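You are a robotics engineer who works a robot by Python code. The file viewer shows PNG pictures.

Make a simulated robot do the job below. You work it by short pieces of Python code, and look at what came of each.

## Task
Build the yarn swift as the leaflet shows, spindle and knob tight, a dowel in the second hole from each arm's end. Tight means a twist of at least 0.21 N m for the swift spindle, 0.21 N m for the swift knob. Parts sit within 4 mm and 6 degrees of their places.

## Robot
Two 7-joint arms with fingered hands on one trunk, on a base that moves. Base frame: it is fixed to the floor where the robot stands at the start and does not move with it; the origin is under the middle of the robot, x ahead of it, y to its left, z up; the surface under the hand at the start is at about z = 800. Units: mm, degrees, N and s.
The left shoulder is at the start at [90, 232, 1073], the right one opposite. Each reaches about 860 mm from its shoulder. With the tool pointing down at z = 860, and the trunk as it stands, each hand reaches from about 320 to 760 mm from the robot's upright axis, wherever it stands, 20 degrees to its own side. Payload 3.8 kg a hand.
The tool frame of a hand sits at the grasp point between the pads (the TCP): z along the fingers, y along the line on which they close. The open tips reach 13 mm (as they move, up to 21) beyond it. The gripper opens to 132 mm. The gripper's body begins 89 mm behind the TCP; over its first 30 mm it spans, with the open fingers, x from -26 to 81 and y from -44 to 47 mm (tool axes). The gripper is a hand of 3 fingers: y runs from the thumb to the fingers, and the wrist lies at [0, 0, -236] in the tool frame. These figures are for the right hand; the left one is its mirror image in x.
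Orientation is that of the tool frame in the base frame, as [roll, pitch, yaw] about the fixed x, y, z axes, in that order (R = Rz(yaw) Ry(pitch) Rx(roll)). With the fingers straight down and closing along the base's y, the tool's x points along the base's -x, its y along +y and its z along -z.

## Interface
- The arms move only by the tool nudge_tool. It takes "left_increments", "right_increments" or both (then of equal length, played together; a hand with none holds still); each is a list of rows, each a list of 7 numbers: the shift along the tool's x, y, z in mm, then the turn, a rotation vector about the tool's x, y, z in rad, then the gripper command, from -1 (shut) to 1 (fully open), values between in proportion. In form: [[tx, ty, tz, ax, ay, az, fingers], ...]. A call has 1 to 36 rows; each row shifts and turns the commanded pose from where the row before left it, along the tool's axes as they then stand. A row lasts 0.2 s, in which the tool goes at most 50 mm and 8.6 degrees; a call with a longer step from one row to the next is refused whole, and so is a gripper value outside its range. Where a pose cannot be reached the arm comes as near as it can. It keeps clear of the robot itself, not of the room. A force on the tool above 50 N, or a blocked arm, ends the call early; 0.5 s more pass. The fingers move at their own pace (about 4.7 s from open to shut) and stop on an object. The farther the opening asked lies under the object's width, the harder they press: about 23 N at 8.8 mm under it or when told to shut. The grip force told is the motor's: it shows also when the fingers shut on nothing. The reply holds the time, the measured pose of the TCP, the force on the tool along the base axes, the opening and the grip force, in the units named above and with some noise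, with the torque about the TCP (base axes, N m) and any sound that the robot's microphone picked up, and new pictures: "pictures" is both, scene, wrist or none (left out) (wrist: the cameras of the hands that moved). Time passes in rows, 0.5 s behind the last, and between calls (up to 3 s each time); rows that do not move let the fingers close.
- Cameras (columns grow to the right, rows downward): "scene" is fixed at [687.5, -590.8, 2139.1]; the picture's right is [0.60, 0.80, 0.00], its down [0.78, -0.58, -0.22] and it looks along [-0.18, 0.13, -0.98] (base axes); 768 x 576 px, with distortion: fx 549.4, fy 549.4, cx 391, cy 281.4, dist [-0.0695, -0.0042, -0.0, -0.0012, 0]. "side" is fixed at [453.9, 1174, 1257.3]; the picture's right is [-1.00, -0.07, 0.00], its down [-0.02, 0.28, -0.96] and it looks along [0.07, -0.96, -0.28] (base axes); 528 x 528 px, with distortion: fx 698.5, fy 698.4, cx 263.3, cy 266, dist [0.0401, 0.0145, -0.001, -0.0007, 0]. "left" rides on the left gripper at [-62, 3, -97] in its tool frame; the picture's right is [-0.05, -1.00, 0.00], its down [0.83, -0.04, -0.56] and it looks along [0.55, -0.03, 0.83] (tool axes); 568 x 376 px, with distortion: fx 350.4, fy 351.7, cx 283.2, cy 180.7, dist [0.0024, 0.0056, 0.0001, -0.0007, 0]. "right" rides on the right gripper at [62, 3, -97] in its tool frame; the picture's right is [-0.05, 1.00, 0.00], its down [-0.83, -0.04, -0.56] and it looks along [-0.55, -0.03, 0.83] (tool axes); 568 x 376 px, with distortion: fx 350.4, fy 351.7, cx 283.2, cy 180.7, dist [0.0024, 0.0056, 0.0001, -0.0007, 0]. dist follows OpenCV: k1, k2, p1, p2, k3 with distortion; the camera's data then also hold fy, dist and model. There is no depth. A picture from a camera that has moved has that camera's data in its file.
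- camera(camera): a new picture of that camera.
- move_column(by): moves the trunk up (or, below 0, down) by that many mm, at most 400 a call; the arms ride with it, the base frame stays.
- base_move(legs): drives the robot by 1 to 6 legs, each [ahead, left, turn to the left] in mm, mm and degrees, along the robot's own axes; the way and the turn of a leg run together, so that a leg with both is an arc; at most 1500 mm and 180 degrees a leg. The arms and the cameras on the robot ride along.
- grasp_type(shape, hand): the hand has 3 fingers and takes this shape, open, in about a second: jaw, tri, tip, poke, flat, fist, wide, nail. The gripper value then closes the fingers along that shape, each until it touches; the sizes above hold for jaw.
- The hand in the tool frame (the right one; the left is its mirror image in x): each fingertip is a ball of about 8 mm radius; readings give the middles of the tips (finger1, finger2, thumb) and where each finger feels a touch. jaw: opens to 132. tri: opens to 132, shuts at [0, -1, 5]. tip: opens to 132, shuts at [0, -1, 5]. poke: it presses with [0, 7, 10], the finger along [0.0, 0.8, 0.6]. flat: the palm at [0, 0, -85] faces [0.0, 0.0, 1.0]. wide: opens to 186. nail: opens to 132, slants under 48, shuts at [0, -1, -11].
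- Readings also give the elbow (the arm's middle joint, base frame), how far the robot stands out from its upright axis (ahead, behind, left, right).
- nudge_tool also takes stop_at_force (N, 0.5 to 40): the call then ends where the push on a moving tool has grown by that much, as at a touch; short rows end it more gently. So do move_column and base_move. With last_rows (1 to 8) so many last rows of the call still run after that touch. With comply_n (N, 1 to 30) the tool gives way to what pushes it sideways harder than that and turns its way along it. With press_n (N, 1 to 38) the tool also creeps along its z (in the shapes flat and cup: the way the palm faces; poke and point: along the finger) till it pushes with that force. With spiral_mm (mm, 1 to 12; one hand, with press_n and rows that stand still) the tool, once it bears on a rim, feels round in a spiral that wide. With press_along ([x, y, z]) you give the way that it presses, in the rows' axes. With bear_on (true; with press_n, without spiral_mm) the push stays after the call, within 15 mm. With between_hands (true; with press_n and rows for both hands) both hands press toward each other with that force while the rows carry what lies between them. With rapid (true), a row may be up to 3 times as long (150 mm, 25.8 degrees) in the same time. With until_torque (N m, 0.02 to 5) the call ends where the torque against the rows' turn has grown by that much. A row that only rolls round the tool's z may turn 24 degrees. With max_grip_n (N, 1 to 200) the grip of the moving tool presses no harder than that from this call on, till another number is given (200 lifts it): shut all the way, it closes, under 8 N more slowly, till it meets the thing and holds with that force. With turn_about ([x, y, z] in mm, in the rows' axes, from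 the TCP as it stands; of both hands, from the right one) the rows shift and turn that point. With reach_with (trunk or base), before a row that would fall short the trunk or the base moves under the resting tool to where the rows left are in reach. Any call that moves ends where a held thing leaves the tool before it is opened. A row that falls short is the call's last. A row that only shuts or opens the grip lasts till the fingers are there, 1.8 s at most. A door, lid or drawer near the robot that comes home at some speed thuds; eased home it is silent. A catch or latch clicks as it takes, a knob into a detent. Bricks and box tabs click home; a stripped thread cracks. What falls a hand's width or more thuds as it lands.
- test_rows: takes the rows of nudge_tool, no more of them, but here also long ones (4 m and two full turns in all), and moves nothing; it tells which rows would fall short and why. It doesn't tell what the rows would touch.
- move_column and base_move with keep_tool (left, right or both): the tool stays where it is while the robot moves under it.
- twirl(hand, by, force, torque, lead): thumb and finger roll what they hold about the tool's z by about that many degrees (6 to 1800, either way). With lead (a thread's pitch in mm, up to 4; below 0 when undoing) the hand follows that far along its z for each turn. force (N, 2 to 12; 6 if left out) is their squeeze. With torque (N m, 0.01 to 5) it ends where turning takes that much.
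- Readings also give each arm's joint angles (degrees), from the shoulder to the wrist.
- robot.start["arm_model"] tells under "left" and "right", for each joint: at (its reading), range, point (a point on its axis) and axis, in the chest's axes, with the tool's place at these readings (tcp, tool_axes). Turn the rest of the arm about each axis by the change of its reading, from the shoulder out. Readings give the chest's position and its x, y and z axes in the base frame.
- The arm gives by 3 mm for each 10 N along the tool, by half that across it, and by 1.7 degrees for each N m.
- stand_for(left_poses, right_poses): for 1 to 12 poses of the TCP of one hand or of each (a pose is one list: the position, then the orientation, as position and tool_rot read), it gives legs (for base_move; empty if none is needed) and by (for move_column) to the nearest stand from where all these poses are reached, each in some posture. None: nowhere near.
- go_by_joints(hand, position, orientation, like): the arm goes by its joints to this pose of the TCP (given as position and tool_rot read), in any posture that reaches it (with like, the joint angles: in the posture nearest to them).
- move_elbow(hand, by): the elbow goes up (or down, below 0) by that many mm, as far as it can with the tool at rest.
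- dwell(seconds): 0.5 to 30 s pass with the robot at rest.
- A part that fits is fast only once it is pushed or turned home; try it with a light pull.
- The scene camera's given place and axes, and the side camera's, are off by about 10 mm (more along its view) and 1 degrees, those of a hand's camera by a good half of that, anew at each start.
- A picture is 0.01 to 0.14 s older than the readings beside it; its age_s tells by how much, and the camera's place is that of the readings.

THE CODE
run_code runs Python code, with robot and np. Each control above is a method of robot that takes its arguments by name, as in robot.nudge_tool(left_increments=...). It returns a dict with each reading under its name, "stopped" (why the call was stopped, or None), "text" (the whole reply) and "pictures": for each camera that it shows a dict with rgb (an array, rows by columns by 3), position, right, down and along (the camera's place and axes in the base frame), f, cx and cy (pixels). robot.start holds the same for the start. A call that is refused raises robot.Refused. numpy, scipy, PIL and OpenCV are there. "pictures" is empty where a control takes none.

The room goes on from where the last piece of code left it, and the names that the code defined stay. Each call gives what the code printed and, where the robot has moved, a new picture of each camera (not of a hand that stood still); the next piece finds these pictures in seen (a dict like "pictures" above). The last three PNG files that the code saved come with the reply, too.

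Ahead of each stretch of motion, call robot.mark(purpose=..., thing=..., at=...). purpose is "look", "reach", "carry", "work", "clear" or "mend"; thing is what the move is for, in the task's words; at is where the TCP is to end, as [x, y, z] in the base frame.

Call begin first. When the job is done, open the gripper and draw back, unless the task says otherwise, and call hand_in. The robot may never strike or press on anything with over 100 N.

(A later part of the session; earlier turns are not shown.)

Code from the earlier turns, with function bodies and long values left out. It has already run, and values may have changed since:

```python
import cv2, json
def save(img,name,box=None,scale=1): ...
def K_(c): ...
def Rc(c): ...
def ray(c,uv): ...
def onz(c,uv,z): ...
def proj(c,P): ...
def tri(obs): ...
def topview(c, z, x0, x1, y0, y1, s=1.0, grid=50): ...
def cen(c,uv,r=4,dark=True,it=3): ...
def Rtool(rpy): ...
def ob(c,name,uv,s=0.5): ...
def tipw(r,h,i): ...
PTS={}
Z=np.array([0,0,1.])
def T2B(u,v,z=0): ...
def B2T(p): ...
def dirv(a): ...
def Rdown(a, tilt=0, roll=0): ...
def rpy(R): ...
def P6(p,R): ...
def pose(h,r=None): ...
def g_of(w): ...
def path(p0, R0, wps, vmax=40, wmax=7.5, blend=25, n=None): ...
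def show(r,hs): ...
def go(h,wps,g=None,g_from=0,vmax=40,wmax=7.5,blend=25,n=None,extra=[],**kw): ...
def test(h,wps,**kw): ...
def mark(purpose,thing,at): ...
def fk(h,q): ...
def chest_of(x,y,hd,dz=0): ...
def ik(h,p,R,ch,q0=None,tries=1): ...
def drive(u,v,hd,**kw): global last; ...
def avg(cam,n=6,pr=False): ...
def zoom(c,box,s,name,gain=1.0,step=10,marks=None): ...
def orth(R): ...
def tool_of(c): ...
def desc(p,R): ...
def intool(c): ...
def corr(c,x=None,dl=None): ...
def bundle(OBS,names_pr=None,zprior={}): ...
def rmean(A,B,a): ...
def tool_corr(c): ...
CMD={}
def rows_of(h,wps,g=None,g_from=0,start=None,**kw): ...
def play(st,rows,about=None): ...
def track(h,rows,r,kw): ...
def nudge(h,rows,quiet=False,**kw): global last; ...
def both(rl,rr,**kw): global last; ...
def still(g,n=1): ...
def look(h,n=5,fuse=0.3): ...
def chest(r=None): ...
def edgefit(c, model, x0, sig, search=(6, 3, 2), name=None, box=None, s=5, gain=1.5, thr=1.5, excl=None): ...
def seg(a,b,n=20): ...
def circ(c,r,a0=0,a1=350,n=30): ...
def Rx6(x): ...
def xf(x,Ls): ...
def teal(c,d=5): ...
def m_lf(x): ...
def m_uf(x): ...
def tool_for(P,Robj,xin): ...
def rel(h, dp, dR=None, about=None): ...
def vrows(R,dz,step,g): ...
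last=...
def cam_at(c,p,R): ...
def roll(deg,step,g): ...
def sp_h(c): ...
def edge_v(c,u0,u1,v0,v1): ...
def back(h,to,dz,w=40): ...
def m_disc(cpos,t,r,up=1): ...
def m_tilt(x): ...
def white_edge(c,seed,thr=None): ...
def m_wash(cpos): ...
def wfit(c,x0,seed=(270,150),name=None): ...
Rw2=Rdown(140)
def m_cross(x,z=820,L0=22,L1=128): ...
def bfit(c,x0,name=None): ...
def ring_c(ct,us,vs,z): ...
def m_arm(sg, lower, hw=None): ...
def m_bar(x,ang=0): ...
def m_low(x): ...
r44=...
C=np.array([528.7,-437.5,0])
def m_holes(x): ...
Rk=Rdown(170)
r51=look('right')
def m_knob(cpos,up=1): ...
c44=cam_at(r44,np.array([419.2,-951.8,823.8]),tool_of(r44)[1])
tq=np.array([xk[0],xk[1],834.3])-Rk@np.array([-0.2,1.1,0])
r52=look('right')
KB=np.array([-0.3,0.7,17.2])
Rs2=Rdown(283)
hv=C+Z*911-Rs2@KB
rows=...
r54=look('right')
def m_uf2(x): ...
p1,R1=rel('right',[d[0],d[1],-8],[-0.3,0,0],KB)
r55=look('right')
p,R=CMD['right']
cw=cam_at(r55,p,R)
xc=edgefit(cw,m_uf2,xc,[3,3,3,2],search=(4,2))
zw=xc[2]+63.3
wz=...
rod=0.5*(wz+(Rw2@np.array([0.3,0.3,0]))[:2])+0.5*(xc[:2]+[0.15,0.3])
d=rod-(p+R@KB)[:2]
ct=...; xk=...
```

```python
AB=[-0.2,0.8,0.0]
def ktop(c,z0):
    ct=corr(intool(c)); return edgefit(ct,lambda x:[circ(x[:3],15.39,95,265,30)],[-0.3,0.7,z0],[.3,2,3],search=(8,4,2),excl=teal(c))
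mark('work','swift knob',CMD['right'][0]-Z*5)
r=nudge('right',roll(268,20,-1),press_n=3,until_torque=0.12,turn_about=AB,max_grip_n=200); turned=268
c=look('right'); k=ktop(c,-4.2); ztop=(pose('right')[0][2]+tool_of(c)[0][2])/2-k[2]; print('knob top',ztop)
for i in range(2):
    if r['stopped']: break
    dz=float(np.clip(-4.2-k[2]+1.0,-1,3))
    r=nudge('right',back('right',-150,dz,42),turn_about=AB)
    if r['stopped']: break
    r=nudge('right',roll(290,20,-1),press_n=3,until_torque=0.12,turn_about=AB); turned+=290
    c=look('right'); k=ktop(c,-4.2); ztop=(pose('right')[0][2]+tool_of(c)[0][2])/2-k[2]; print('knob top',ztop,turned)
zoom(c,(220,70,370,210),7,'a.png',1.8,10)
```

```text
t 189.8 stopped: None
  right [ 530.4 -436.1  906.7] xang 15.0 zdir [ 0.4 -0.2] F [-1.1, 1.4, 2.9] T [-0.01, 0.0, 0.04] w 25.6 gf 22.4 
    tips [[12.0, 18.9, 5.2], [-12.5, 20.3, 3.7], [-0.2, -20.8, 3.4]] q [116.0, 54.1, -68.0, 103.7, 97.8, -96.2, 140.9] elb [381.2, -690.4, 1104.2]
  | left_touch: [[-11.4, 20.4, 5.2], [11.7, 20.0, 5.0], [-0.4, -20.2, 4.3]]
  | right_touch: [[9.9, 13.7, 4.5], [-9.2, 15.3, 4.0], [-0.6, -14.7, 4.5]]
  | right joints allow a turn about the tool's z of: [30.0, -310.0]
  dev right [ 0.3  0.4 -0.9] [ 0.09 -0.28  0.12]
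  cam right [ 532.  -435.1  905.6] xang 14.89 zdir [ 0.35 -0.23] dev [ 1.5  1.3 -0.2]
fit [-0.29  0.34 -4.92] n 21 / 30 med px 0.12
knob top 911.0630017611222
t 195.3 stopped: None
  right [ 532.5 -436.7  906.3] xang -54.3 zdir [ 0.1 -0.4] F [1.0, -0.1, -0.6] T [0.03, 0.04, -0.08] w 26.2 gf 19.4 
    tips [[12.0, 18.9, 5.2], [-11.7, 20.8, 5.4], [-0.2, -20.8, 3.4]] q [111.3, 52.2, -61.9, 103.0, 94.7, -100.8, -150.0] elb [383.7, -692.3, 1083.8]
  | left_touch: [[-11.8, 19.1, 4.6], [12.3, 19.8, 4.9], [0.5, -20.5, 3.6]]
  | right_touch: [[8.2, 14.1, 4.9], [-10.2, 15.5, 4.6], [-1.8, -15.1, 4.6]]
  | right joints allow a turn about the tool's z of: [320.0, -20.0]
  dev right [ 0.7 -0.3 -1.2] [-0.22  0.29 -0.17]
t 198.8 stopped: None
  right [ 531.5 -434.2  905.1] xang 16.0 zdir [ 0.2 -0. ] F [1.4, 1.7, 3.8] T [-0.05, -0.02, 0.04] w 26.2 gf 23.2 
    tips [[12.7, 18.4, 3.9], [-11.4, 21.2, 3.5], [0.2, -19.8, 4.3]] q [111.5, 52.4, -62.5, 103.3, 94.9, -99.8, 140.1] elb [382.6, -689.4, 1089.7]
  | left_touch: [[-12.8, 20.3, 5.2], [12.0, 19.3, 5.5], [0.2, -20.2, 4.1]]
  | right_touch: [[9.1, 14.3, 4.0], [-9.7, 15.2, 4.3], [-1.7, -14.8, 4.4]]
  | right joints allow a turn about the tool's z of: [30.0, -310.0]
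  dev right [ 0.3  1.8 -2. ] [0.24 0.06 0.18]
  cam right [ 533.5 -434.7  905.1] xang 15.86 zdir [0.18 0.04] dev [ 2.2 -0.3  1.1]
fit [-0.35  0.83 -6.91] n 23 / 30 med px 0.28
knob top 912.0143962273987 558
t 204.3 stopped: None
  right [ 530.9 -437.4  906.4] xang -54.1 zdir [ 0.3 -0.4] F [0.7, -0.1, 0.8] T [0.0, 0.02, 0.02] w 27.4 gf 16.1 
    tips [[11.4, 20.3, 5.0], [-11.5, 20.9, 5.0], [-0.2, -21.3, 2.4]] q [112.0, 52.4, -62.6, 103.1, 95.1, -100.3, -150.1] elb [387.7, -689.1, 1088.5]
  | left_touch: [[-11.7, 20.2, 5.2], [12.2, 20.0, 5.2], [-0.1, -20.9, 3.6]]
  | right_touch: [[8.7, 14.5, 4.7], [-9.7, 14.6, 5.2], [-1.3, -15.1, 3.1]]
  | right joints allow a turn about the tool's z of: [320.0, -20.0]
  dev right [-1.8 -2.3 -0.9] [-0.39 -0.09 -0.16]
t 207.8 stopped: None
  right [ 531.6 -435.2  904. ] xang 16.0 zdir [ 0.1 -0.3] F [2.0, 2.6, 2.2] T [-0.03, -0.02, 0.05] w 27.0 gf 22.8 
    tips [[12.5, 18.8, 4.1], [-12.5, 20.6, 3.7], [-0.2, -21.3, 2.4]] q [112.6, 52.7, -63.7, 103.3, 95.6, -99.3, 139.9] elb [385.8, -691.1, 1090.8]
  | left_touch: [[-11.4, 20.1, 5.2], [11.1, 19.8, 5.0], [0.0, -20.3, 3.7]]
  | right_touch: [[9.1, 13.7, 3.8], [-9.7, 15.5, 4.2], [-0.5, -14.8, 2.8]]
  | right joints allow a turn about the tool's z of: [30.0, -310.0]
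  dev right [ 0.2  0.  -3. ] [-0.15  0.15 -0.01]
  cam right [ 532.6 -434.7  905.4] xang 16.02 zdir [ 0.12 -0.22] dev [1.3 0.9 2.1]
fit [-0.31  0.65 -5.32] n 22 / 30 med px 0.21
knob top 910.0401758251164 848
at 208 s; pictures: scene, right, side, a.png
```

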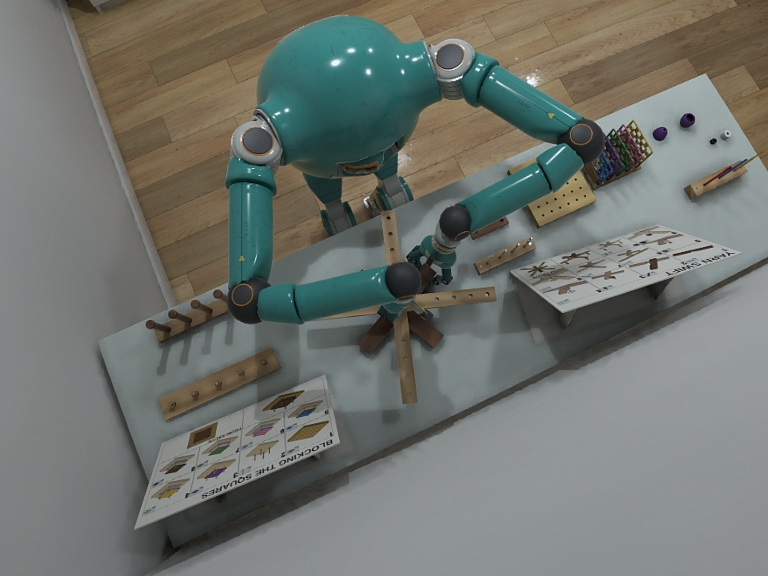

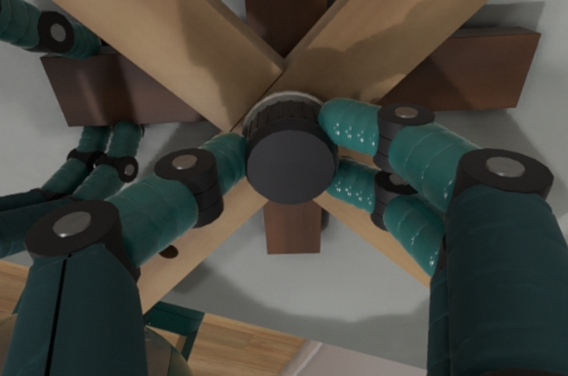

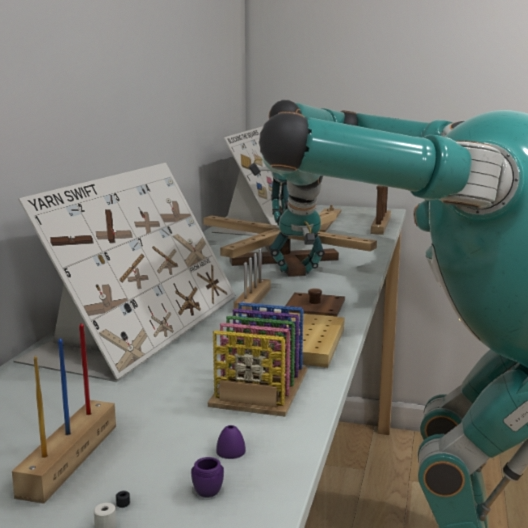

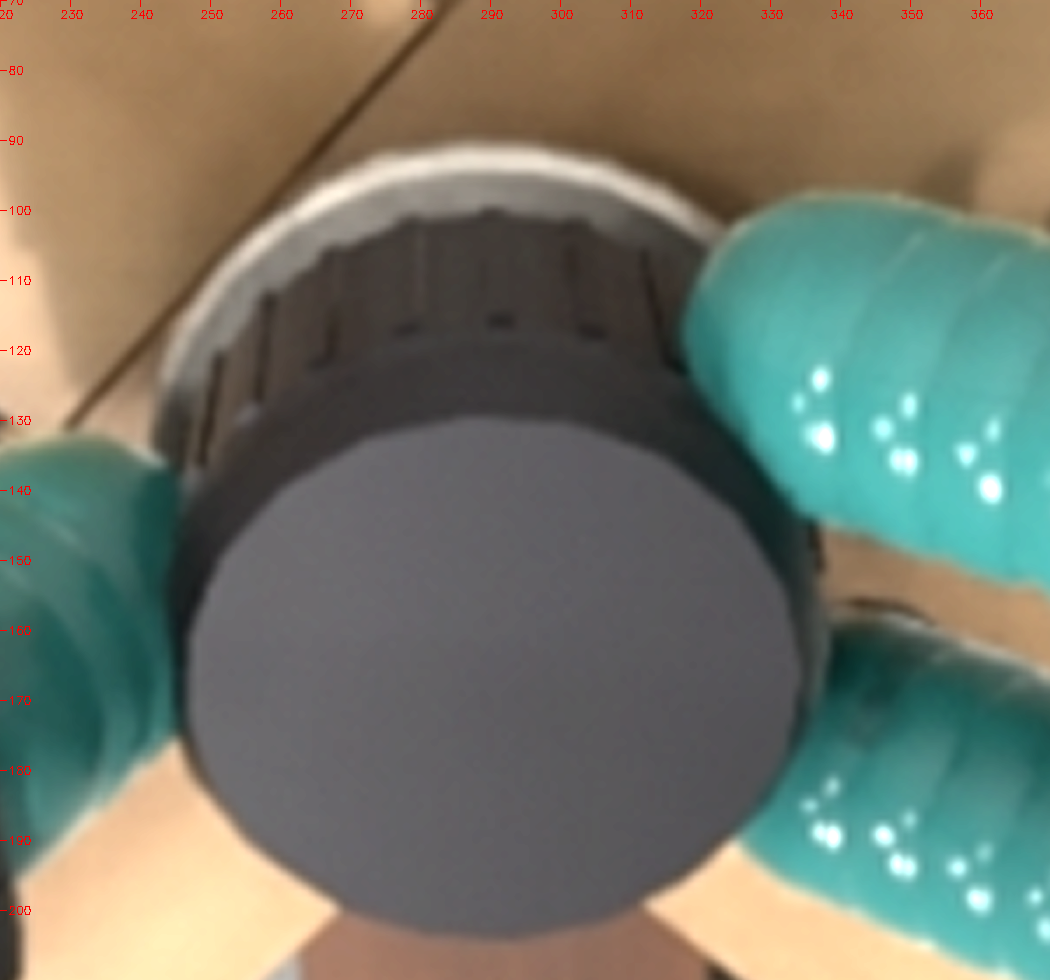

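```python
for i in range(3):
    dz=float(np.clip(-4.2-k[2]+1.2,-1,3))
    r=nudge('right',back('right',-150,dz,42),turn_about=AB)
    if r['stopped']: break
    r=nudge('right',roll(280,18,-1),press_n=3,until_torque=0.11,turn_about=AB); turned+=280
    c=look('right'); k=ktop(c,-4.2); ztop=(pose('right')[0][2]+tool_of(c)[0][2])/2-k[2]; print('knob top',ztop,turned)
    if r['stopped']: break
r57=c; zoom(c,(220,70,370,210),7,'a.png',1.8,10); print(last['left_torque'],last['left_wrist_force'])
```

```text
t 213.3 stopped: None
  right [ 532.5 -436.7  905.7] xang -53.9 zdir [ 0.1 -0.1] F [0.8, 0.2, 0.4] T [0.0, 0.0, -0.02] w 27.0 gf 15.9 
    tips [[12.1, 19.5, 5.2], [-11.4, 21.4, 5.0], [-0.5, -20.2, 1.8]] q [109.8, 51.4, -59.3, 102.7, 93.7, -102.5, -150.4] elb [386.3, -687.6, 1076.0]
  | left_touch: [[-11.3, 19.6, 5.2], [12.3, 19.9, 5.6], [-0.4, -20.1, 3.5]]
  | right_touch: [[8.4, 16.3, 5.9], [-8.6, 16.4, 3.9], [-0.6, -13.4, 3.1]]
  | right joints allow a turn about the tool's z of: [320.0, -20.0]
  dev right [ 0.  -0.9 -0.6] [0.19 0.03 0.19]
t 217.0 stopped: None
  right [ 531.2 -434.5  904. ] xang 26.1 zdir [ 0.2 -0.1] F [0.9, 2.5, 1.5] T [-0.03, 0.03, 0.06] w 27.1 gf 23.2 
    tips [[12.0, 18.9, 4.4], [-12.5, 20.7, 3.7], [-0.5, -20.2, 1.8]] q [109.3, 50.9, -58.7, 103.0, 93.2, -102.9, 130.1] elb [385.5, -690.5, 1072.4]
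  | left_touch: [[-12.1, 20.7, 4.6], [10.9, 20.0, 4.5], [-0.1, -20.5, 3.7]]
  | right_touch: [[9.6, 14.1, 4.1], [-10.3, 15.8, 4.3], [-1.4, -15.1, 2.8]]
  | right joints allow a turn about the tool's z of: [40.0, -300.0]
  dev right [-0.4  1.1 -2.1] [ 0.08 -0.09  0.14]
  cam right [ 532.2 -433.2  904. ] xang 26.15 zdir [ 0.16 -0.07] dev [1.1 1.7 0.4]
fit [-0.31  1.28 -4.36] n 21 / 30 med px 0.18
knob top 908.3490466343685 1128
t 223.4 stopped: None
  right [ 532.7 -436.1  903.6] xang -54.0 zdir [-0.  -0.3] F [-0.5, 0.5, -0.4] T [0.02, 0.05, -0.04] w 26.4 gf 20.5 
    tips [[12.0, 18.8, 5.3], [-11.2, 20.4, 4.5], [-0.4, -20.4, 3.1]] q [111.1, 51.9, -62.0, 102.8, 94.5, -100.6, -150.3] elb [383.8, -690.8, 1086.1]
  | left_touch: [[-11.5, 20.4, 5.0], [10.9, 20.2, 5.9], [-0.5, -20.0, 4.2]]
  | right_touch: [[8.5, 14.4, 4.1], [-7.8, 15.5, 5.5], [0.1, -15.3, 2.5]]
  | right joints allow a turn about the tool's z of: [320.0, -20.0]
  dev right [ 0.4 -1.2 -1.4] [-0.16  0.22 -0.22]
t 227.1 stopped: None
  right [ 531.4 -435.1  901.7] xang 26.1 zdir [ 0.2 -0.2] F [-1.0, -0.1, 3.9] T [-0.06, 0.0, 0.0] w 26.4 gf 22.6 
    tips [[11.5, 18.4, 4.4], [-12.9, 19.9, 4.0], [-0.4, -20.4, 3.1]] q [110.8, 51.9, -62.0, 103.2, 94.2, -100.3, 130.0] elb [386.4, -687.3, 1082.8]
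  | left_touch: [[-12.7, 19.7, 5.3], [11.5, 20.9, 4.2], [-0.3, -20.4, 3.8]]
  | right_touch: [[9.1, 14.0, 4.5], [-8.0, 16.2, 3.9], [-1.4, -14.9, 1.5]]
  | right joints allow a turn about the tool's z of: [40.0, -300.0]
  dev right [-0.1 -0.4 -2.9] [-0.06 -0.11 -0.05]
  cam right [ 533.2 -434.9  902.8] xang 25.96 zdir [ 0.16 -0.36] dev [1.6 0.2 2.3]
fit [-0.3   0.44 -4.62] n 21 / 30 med px 0.12
knob top 906.8705760323819 1408
t 233.0 stopped: None
  right [ 532.5 -438.1  902.2] xang -53.7 zdir [-0.1 -0.4] F [-0.6, 0.5, 0.8] T [0.0, 0.06, 0.04] w 25.5 gf 16.1 
    tips [[11.8, 17.8, 5.3], [-12.5, 20.0, 4.4], [-0.4, -20.4, 3.1]] q [108.8, 50.8, -58.9, 102.6, 92.8, -103.0, -150.6] elb [387.1, -688.5, 1069.7]
  | left_touch: [[-11.8, 20.6, 5.1], [10.8, 19.3, 5.6], [-0.8, -19.7, 3.9]]
  | right_touch: [[7.7, 13.6, 4.8], [-8.1, 16.3, 5.9], [0.2, -14.8, 2.7]]
  | right joints allow a turn about the tool's z of: [320.0, -20.0]
  dev right [-0.5 -2.6 -0.6] [-0.15  0.27  0.24]
t 234.9 stopped: stopped in row 7 (right hand): the torque grew by the amount asked; the commanded pose is now the measured one
  right [ 529.8 -438.3  901.2] xang -149.2 zdir [-0.1 -0.2] F [-1.6, -0.2, -0.6] T [0.06, 0.03, -0.12] w 25.4 gf 22.9 
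    tips [[12.1, 17.7, 3.9], [-12.5, 20.0, 4.4], [-0.4, -20.1, 3.0]] q [107.7, 50.8, -57.6, 103.1, 92.5, -103.7, -55.0] elb [385.5, -687.6, 1067.2]
  | left_touch: [[-12.0, 19.8, 5.0], [11.0, 20.1, 5.6], [-0.1, -20.0, 3.4]]
  | right_touch: [[8.5, 13.9, 4.5], [-7.7, 16.1, 5.7], [0.6, -13.9, 2.3]]
  | right joints allow a turn about the tool's z of: [230.0, -110.0]
  | stopped in row 7 (right hand): the torque grew by the amount asked; the commanded pose is now the measured one
  dev right [-2.1 -2.5 -1.4] [   0.01   -0.75 -175.33]
  cam right [ 531.3 -437.8  901.7] xang -149.29 zdir [-0.21 -0.21] dev [1.5 0.5 0.5]
fit [-0.39  0.81 -5.73] n 22 / 30 med px 0.21
knob top 907.1808167664119 1688
[-0.05, -0.03, 0.08] [0.3, 0.4, -0.2]
at 235 s; pictures: scene, right, side, a.png
```

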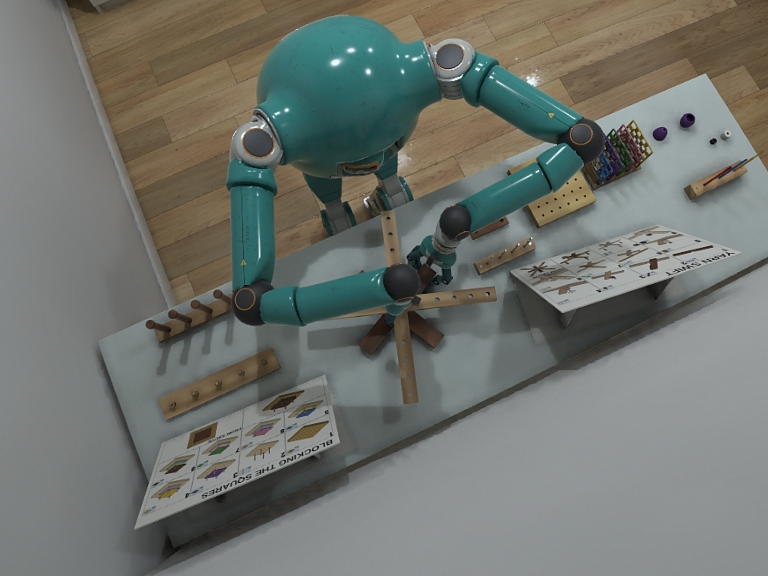

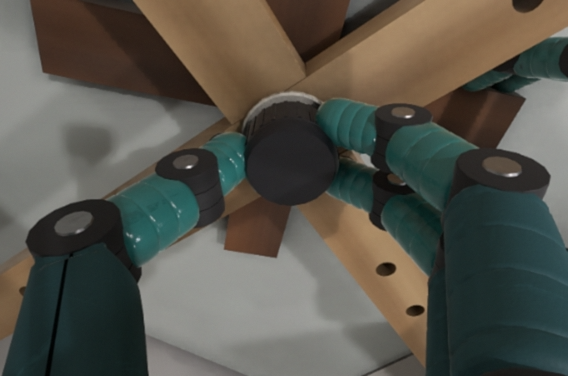

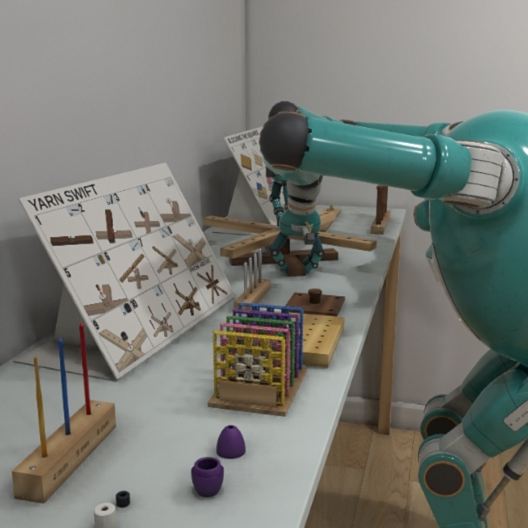

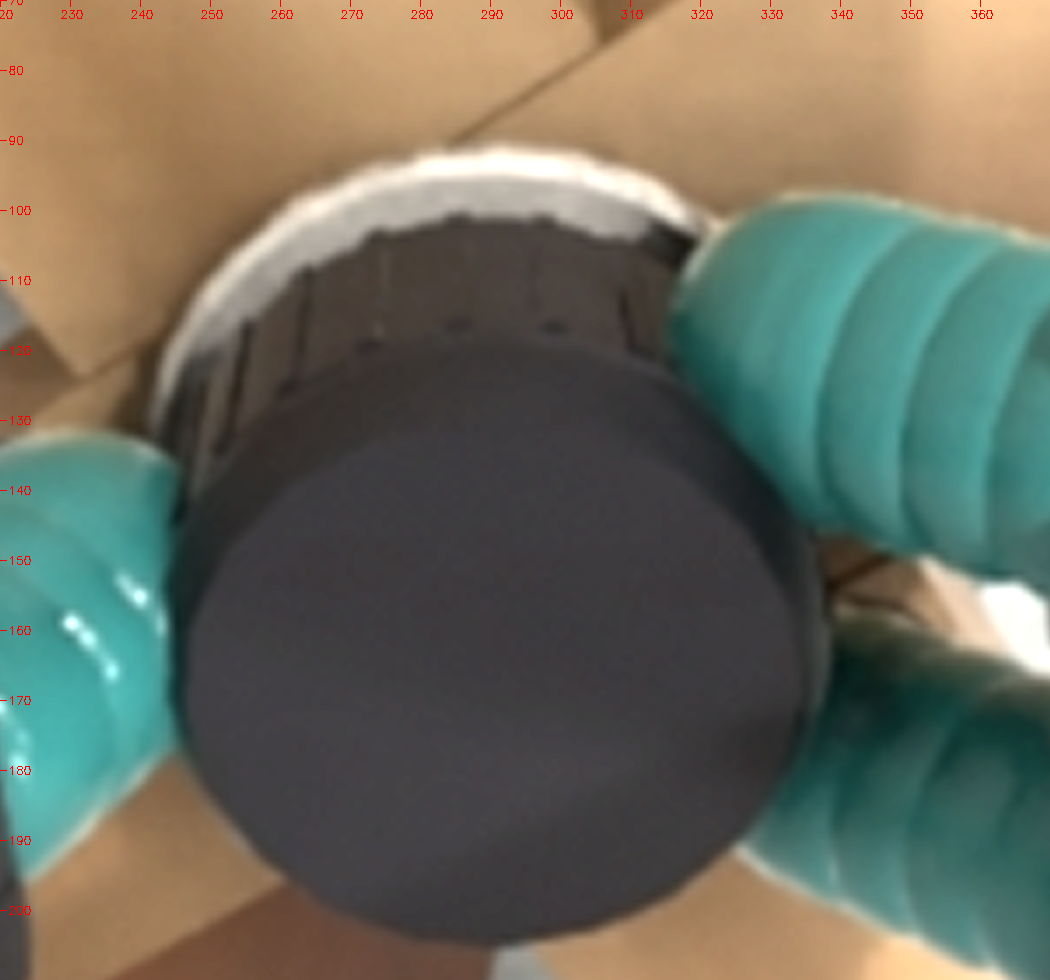

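```python
r=nudge('right',roll(9,1.5,-1),until_torque=0.55,turn_about=AB); r58=look('right'); print(last['left_torque'],last['left_wrist_force'])
save(np.vstack([zoom(c,(240,85,340,125),10,None,2.5,10) for c in (r57,r58)]),'a.png')
```

```text
t 236.4 stopped: None
  right [ 529.4 -438.2  901. ] xang -157.5 zdir [-0.5 -0.1] F [0.0, -0.5, 2.6] T [0.03, 0.02, 0.16] w 25.1 gf 22.9 
    tips [[12.1, 17.7, 3.9], [-12.5, 20.0, 4.4], [-0.4, -20.1, 3.0]] q [110.7, 52.3, -61.7, 103.0, 94.8, -100.7, -47.0] elb [385.5, -689.2, 1081.8]
  | left_touch: [[-11.6, 20.4, 5.3], [11.0, 20.0, 5.0], [0.3, -19.9, 3.6]]
  | right_touch: [[9.1, 14.6, 4.4], [-8.2, 14.9, 5.6], [0.4, -15.4, 3.4]]
  | right joints allow a turn about the tool's z of: [220.0, -120.0]
  dev right [-0.7 -0.  -0.3] [0.1  0.35 0.72]
  cam right [ 531.  -437.9  903. ] xang -157.44 zdir [-0.47 -0.08] dev [1.1 0.3 1.8]
[0.01, 0.0, 0.07] [0.7, 0.1, 0.4]
at 236 s; pictures: scene, right, side, a.png
```

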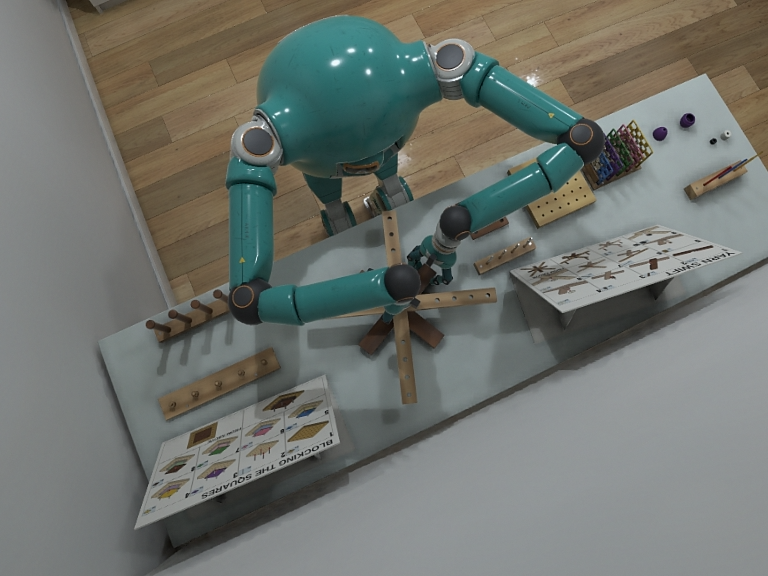

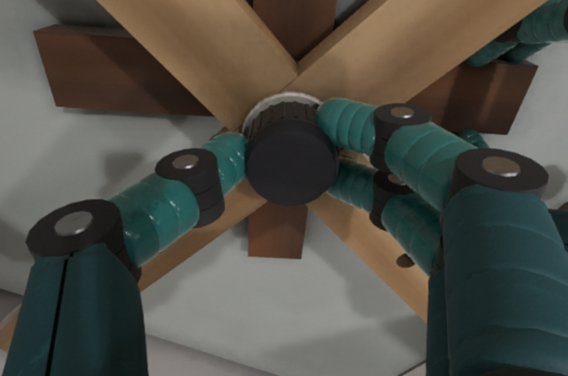

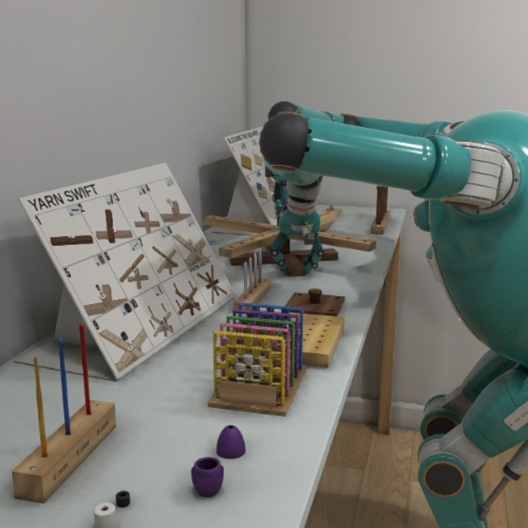

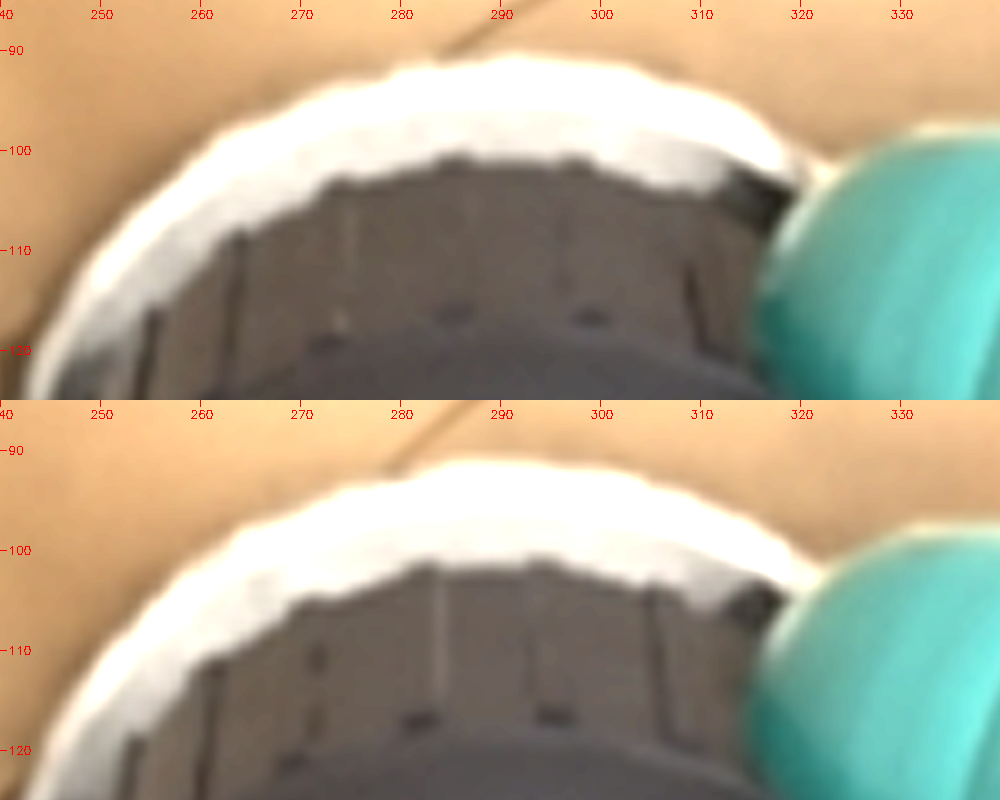

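```python
cs=[r58]
for i in range(4):
    T=last['right_torque'][2]
    if T>=0.32: break
    r=nudge('right',roll(float(np.clip((0.38-T)/0.032,3,7)),1.5,-1),until_torque=0.4,turn_about=AB); cs.append(look('right')); print(last['left_torque'],last['left_wrist_force'])
    if r['stopped']: break
save(np.vstack([zoom(c,(240,95,340,125),10,None,2.5,10) for c in cs]),'a.png')
```

```text
t 237.7 stopped: None
  right [ 529.3 -438.   901.2] xang -164.3 zdir [-0.4 -0. ] F [-1.9, -1.5, 0.3] T [0.06, 0.01, 0.3] w 25.1 gf 22.6 
    tips [[12.1, 17.7, 3.9], [-12.5, 20.0, 4.4], [-0.4, -20.1, 3.0]] q [110.7, 52.3, -61.7, 103.1, 94.8, -100.6, -40.1] elb [385.5, -689.2, 1081.8]
  | left_touch: [[-11.5, 20.4, 4.8], [11.3, 20.2, 4.9], [-0.2, -19.5, 3.1]]
  | right_touch: [[8.1, 13.7, 4.3], [-8.9, 14.7, 4.3], [0.9, -15.1, 3.0]]
  | right joints allow a turn about the tool's z of: [210.0, -130.0]
  dev right [-0.8  0.1 -0.6] [0.13 0.09 0.41]
  cam right [ 531.1 -437.3  902.2] xang -164.23 zdir [-0.39 -0.09] dev [1.2 0.8 0.6]
[-0.04, 0.0, 0.07] [1.3, 2.0, -0.4]
t 238.3 stopped: None
  right [ 529.3 -438.2  901.2] xang -167.1 zdir [-0.4 -0.1] F [-1.9, 0.4, 2.2] T [0.05, 0.03, 0.33] w 25.1 gf 22.8 
    tips [[12.1, 17.7, 3.9], [-12.5, 20.0, 4.4], [-0.4, -20.1, 3.0]] q [110.7, 52.4, -61.7, 103.1, 94.8, -100.6, -37.3] elb [385.5, -689.2, 1081.8]
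  | left_touch: [[-11.8, 19.7, 4.8], [11.3, 20.1, 4.7], [0.5, -20.5, 4.9]]
  | right_touch: [[8.5, 13.9, 4.7], [-9.2, 15.2, 4.9], [0.4, -15.7, 1.9]]
  | right joints allow a turn about the tool's z of: [210.0, -130.0]
  dev right [-0.9 -0.4 -0.6] [0.01 0.03 0.38]
  cam right [ 531.4 -436.5  901.8] xang -166.97 zdir [-0.37 -0.09] dev [1.5 1.5 0.2]
[-0.03, -0.01, 0.06] [2.0, 0.8, 0.7]
at 238 s; pictures: scene, right, side, a.png
```

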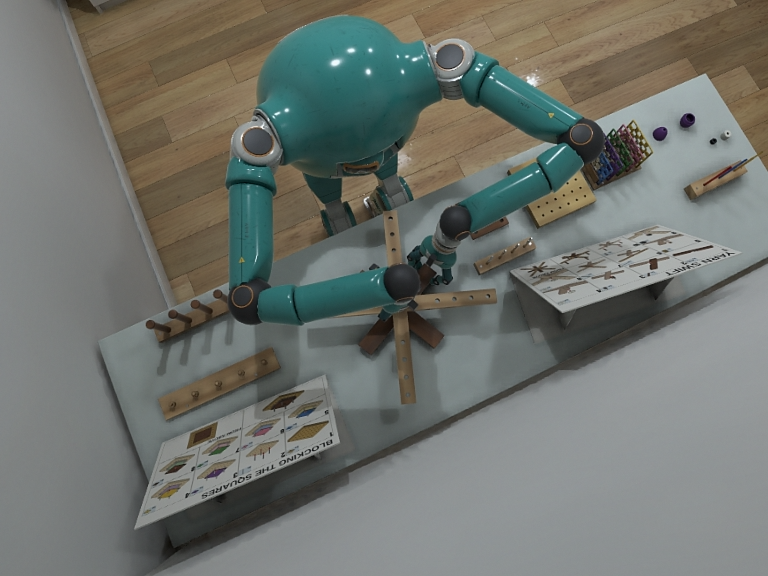

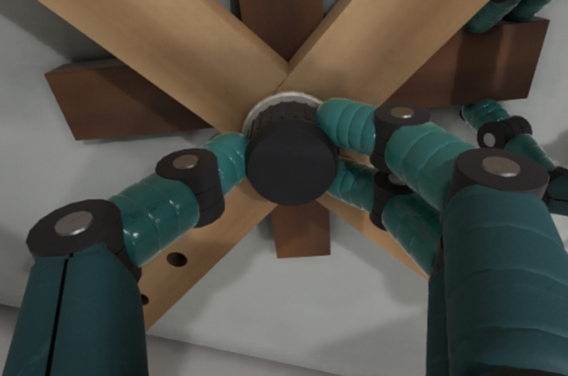

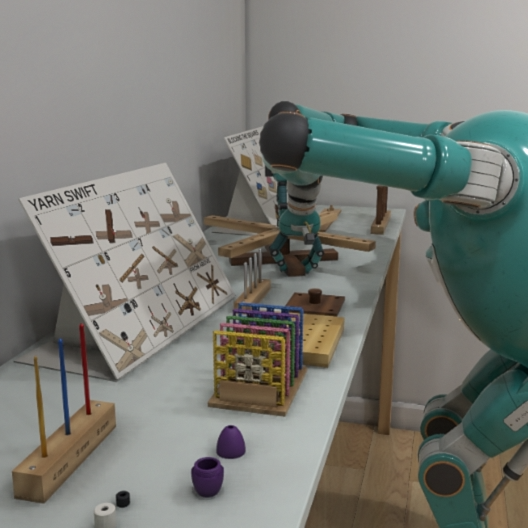

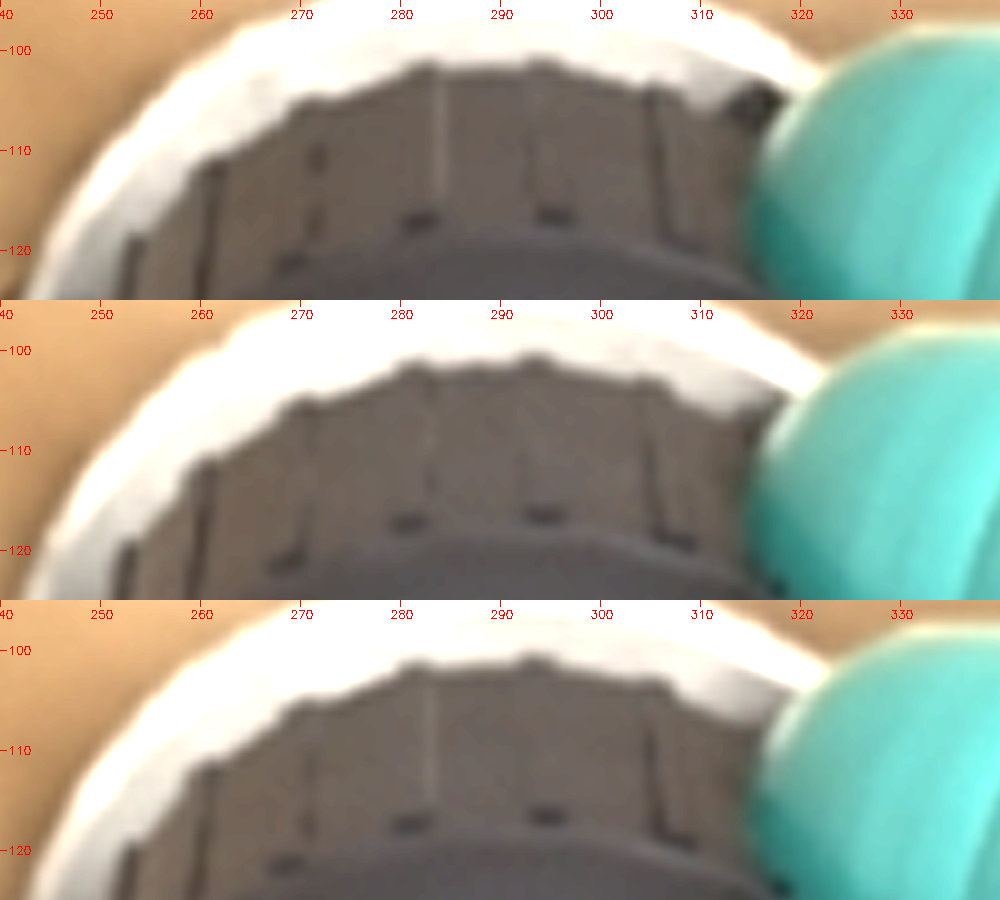

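```python
p,R=CMD['right']; Rd=Rdown(79.7); G=g_of(42)
D=[np.array([*PTS['d%d'%i][:2],0])+np.array([-1.0,1.0,0]) for i in range(4)]
hv=D[0]+Z*955-Rd@np.array([0,2.5,0])
mark('reach','first dowel',D[0]+Z*880)
rows=still(G)+rows_of('right',[(p+Z*45,Rdown(185)),(hv+Z*14,Rd),(hv,Rd)],g=g_of(36),blend=20,wmax=8.2)
print(robot.test_rows(right_increments=rows)['text'],len(rows))
r=nudge('right',rows); r60=look('right'); p,R=CMD['right']; cw=cam_at(r60,p,R)
sc60=avg('scene'); sd60=avg('side')
xa=edgefit(corr(sc60),m_bar,[531,-437,881,59.5],[3,3,1,2],search=(4,2)); xa2=edgefit(corr(sc60),m_bar,[531,-437,881,149.5],[3,3,1,2],search=(4,2))
zoom(r60,(180,0,400,260),5,'a.png',1.5,10,proj(cw,[D[i]+Z*z for i in range(4) for z in(822,929)]))
zoom(sc60,(290,200,510,415),5,'b.png',1.5)
```

```text
every row is in reach
right fingertips at the last pose, as now bent (base frame): [[295.0, -752.0, 950.0], [293.0, -776.0, 949.0], [256.0, -757.0, 951.0]] 18
t 243.2 stopped: None
  right [ 274.8 -761.2  955. ] xang 79.3 zdir [ 0.2 -0. ] F [-0.8, 0.5, 0.3] T [0.01, 0.03, 0.0] w 35.9 gf 0.1 
    tips [[12.4, 26.0, 4.1], [-11.7, 25.3, 5.0], [-0.5, -27.2, 3.8]] q [105.3, 136.1, -69.2, 129.4, 115.4, -89.1, 20.7] elb [-24.8, -786.2, 1181.8]
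  | left_touch: [[-11.7, 20.2, 5.5], [11.4, 20.5, 5.3], [0.1, -19.2, 4.1]]
  | right joints allow a turn about the tool's z of: [160.0, -200.0]
  dev right [-3.7  1.1  0. ] [-0.04 -0.2  -0.4 ]
  cam right [ 276.7 -760.   954.7] xang 79.35 zdir [ 0.17 -0.07] dev [-0.8  1.9 -0.3]
fit [ 531.48 -436.23  880.94   60.33] n 96 / 96 med px 0.18
fit [ 530.59 -436.13  880.93  150.56] n 96 / 96 med px 0.12
at 243 s; pictures: scene, right, side, a.png, b.png
```

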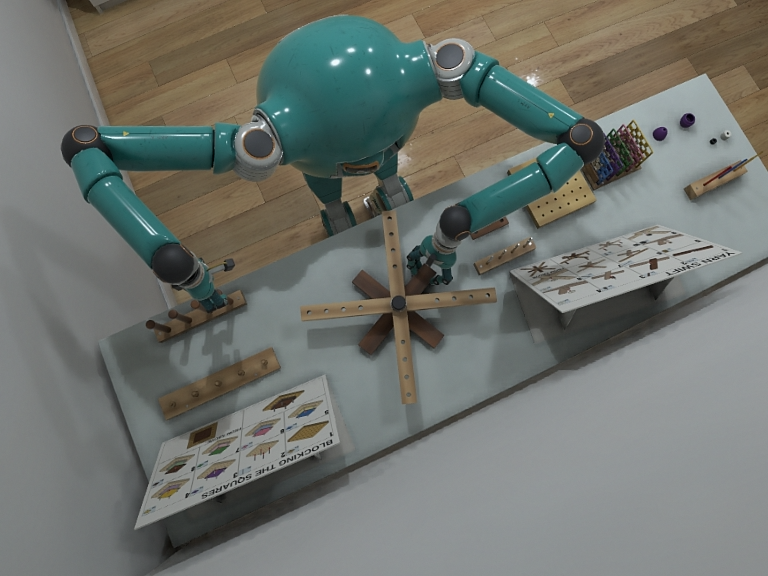

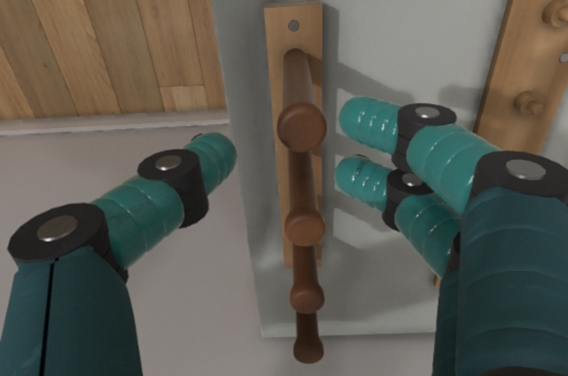

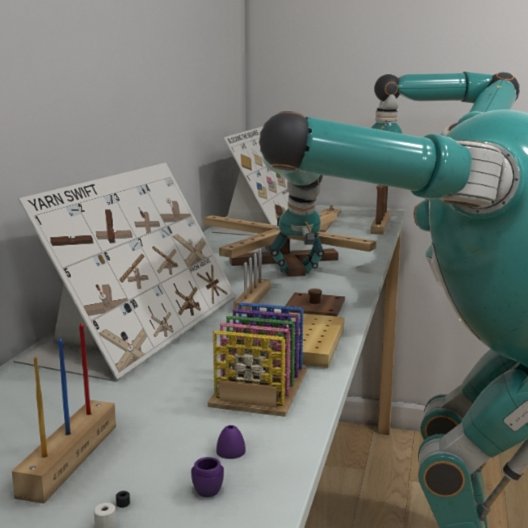

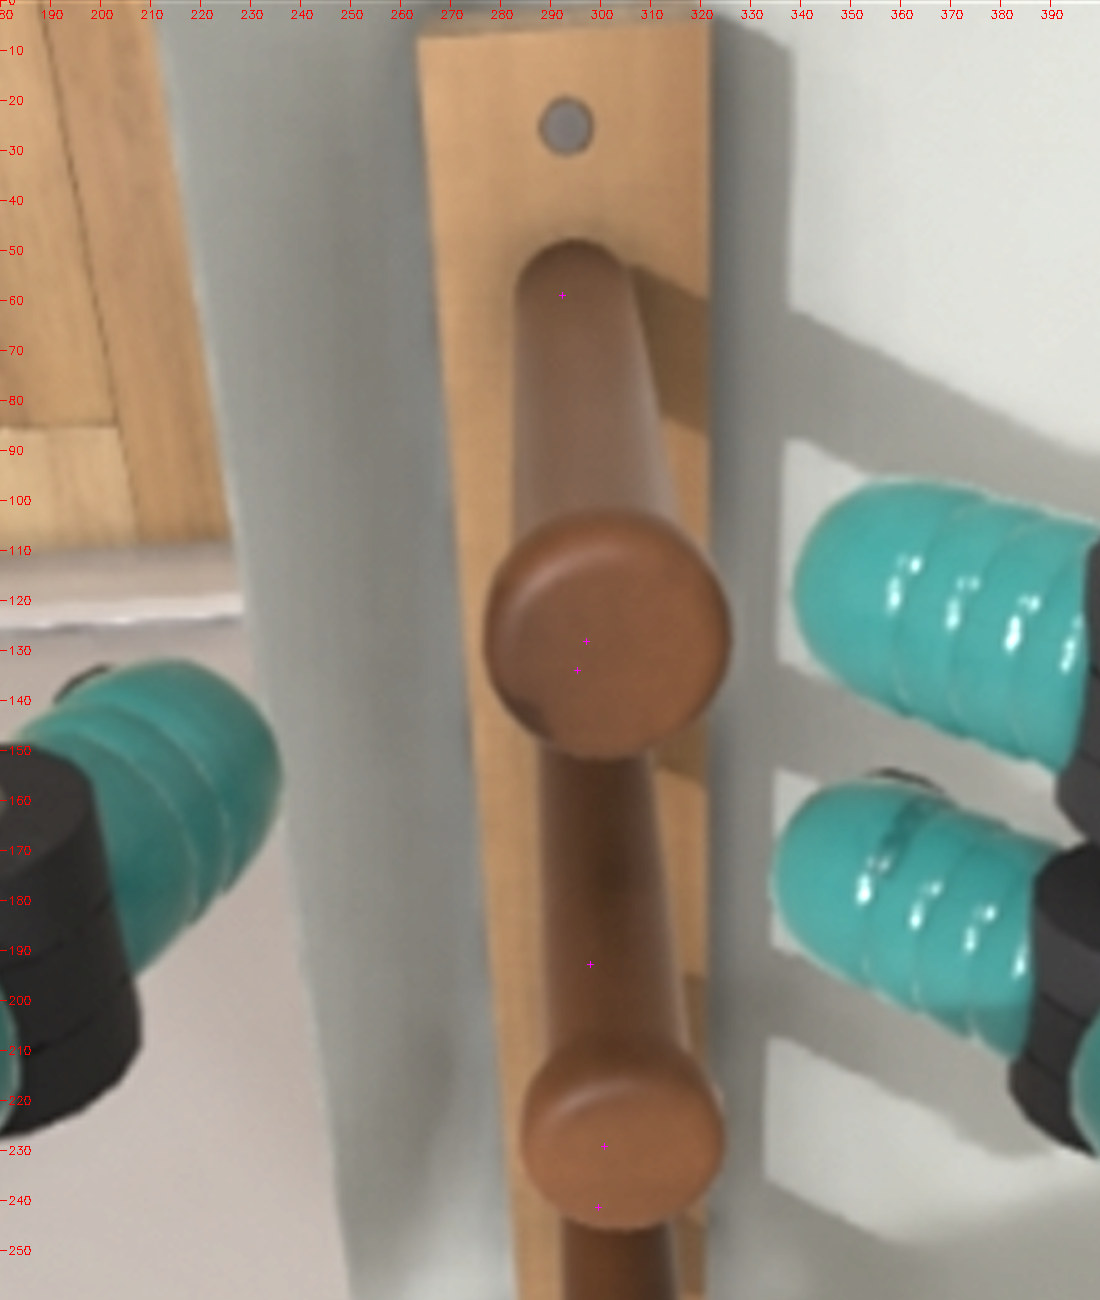

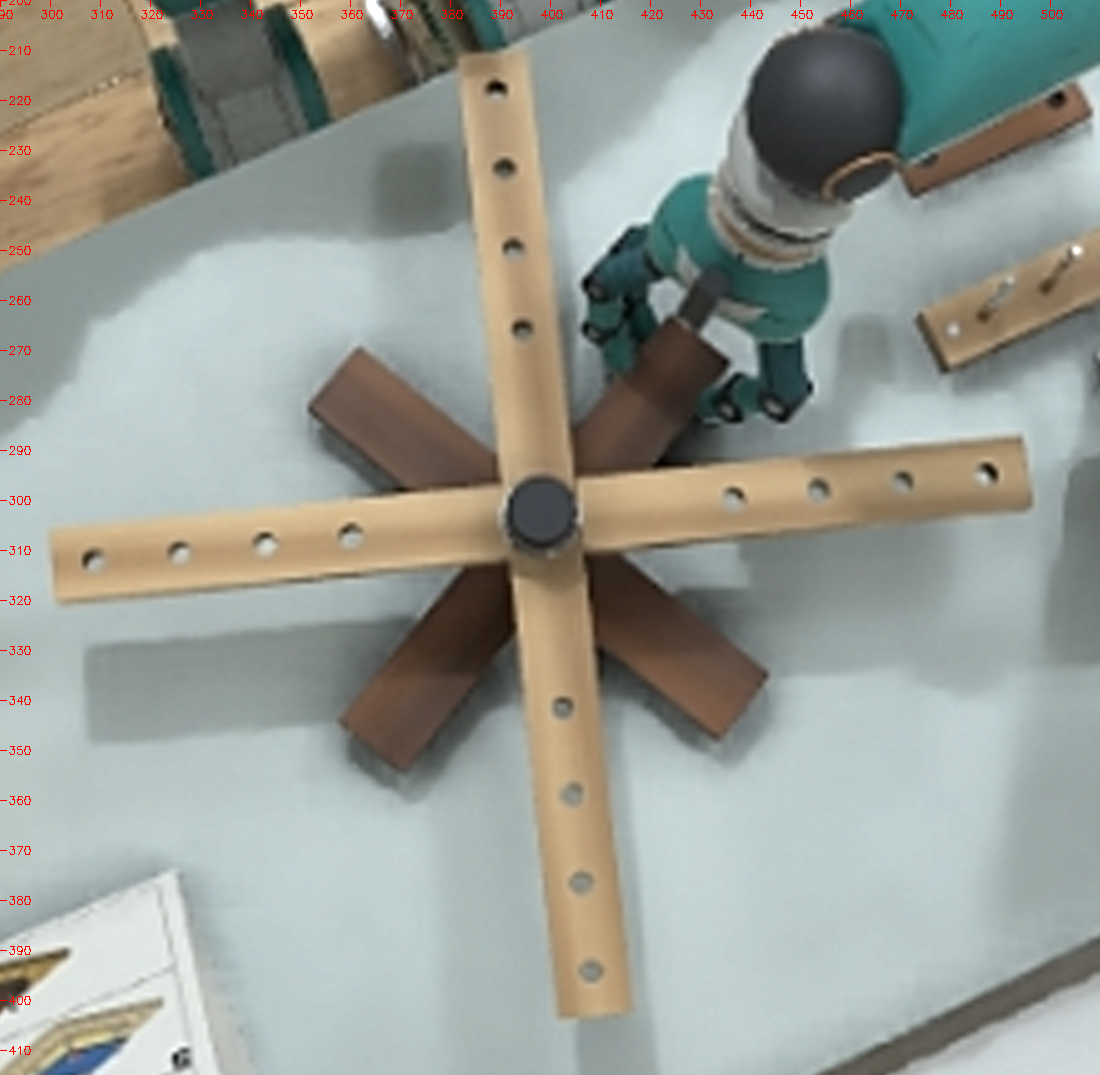

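```python
def m_dow(cpos,ztop,L=107,tenon=False,r=8.0):
    # tool frame; x = [x,y at the head's top, x,y at the shoulder]
    def m(x):
        A=np.array([x[0],x[1],ztop+(x[4] if len(x)>4 else 0)]); B=np.array([x[2],x[3],A[2]+L]); u=(B-A)/np.linalg.norm(B-A)
        e1=cpos-A; e1=e1-u*(e1@u); dist=np.linalg.norm(e1); e1/=dist; e2=np.cross(u,e1)
        def cc(s,rr,a0,a1,n): a=np.radians(np.linspace(a0,a1,n)); return A+u*s+rr*(np.cos(a)[:,None]*e1+np.sin(a)[:,None]*e2)
        th=np.arccos(r/dist); o=[r*(np.cos(th)*e1+s*np.sin(th)*e2) for s in(1,-1)]
        return [cc(1.5,10.0,100,260,20),cc(L,r,-70,70,20)]+[seg(A+u*35+k,B-u*3+k,25) for k in o]
    return m
ct=corr(intool(r60)); zt=p[2]-929
xd=edgefit(ct,m_dow(ct['position'],zt),[*onz(ct,(301.7,128),zt+1.5)[:2],*onz(ct,(294.8,60),zt+107)[:2]],[3]*4,search=(4,2),name='a.png')
Dw=p+R@np.array([0.55*xd[0]+0.45*xd[2],0.55*xd[1]+0.45*xd[3],zt+48]); print(Dw); off=Dw[:2]-D[0][:2]; D=[d+np.array([*off,0])*0.5 for d in D]
tq=Dw*[1,1,0]+Z*884-Rd@np.array([-0.3,3.0,0])
r=go('right',[(tq+Z*50,Rd),(tq,Rd)],vmax=22,blend=15,g=g_of(24),g_from=1.55); r61=look('right'); ct=corr(intool(r61)); zt=CMD['right'][0][2]-929
xd=edgefit(ct,m_dow(ct['position'],zt),[-.3,3,-.3,3],[3]*4,search=(8,4,2),excl=teal(r61),name='b.png')
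```

```text
fit [-2.58  5.8  -1.41  5.34] n 84 / 90 med px 0.1
[ 282.43 -764.46  881.01]
t 244.8 stopped: None
  right [ 277.3 -764.1  883.8] xang 79.5 zdir [ 0.2 -0. ] F [-0.2, 0.6, -0.3] T [-0.02, 0.02, -0.01] w 23.7 gf 0.0 
    tips [[12.3, 19.5, 5.0], [-11.6, 19.2, 4.2], [-0.5, -19.1, 2.8]] q [101.6, 134.8, -80.5, 133.1, 106.6, -76.1, 21.4] elb [-13.9, -790.9, 1183.0]
  | left_touch: [[-11.7, 19.5, 4.9], [10.1, 20.3, 5.2], [0.4, -19.8, 3.9]]
  | right joints allow a turn about the tool's z of: [150.0, -190.0]
  dev right [-2.2 -0.5 -0.2] [-0.04 -0.2  -0.2 ]
  cam right [ 278.  -761.4  884.7] xang 79.37 zdir [ 0.15 -0.05] dev [-0.8  2.3  0.8]
fit [-2.48  3.72  0.75  3.24] n 79 / 90 med px 0.3
at 245 s; pictures: scene, right, side, a.png, b.png
```

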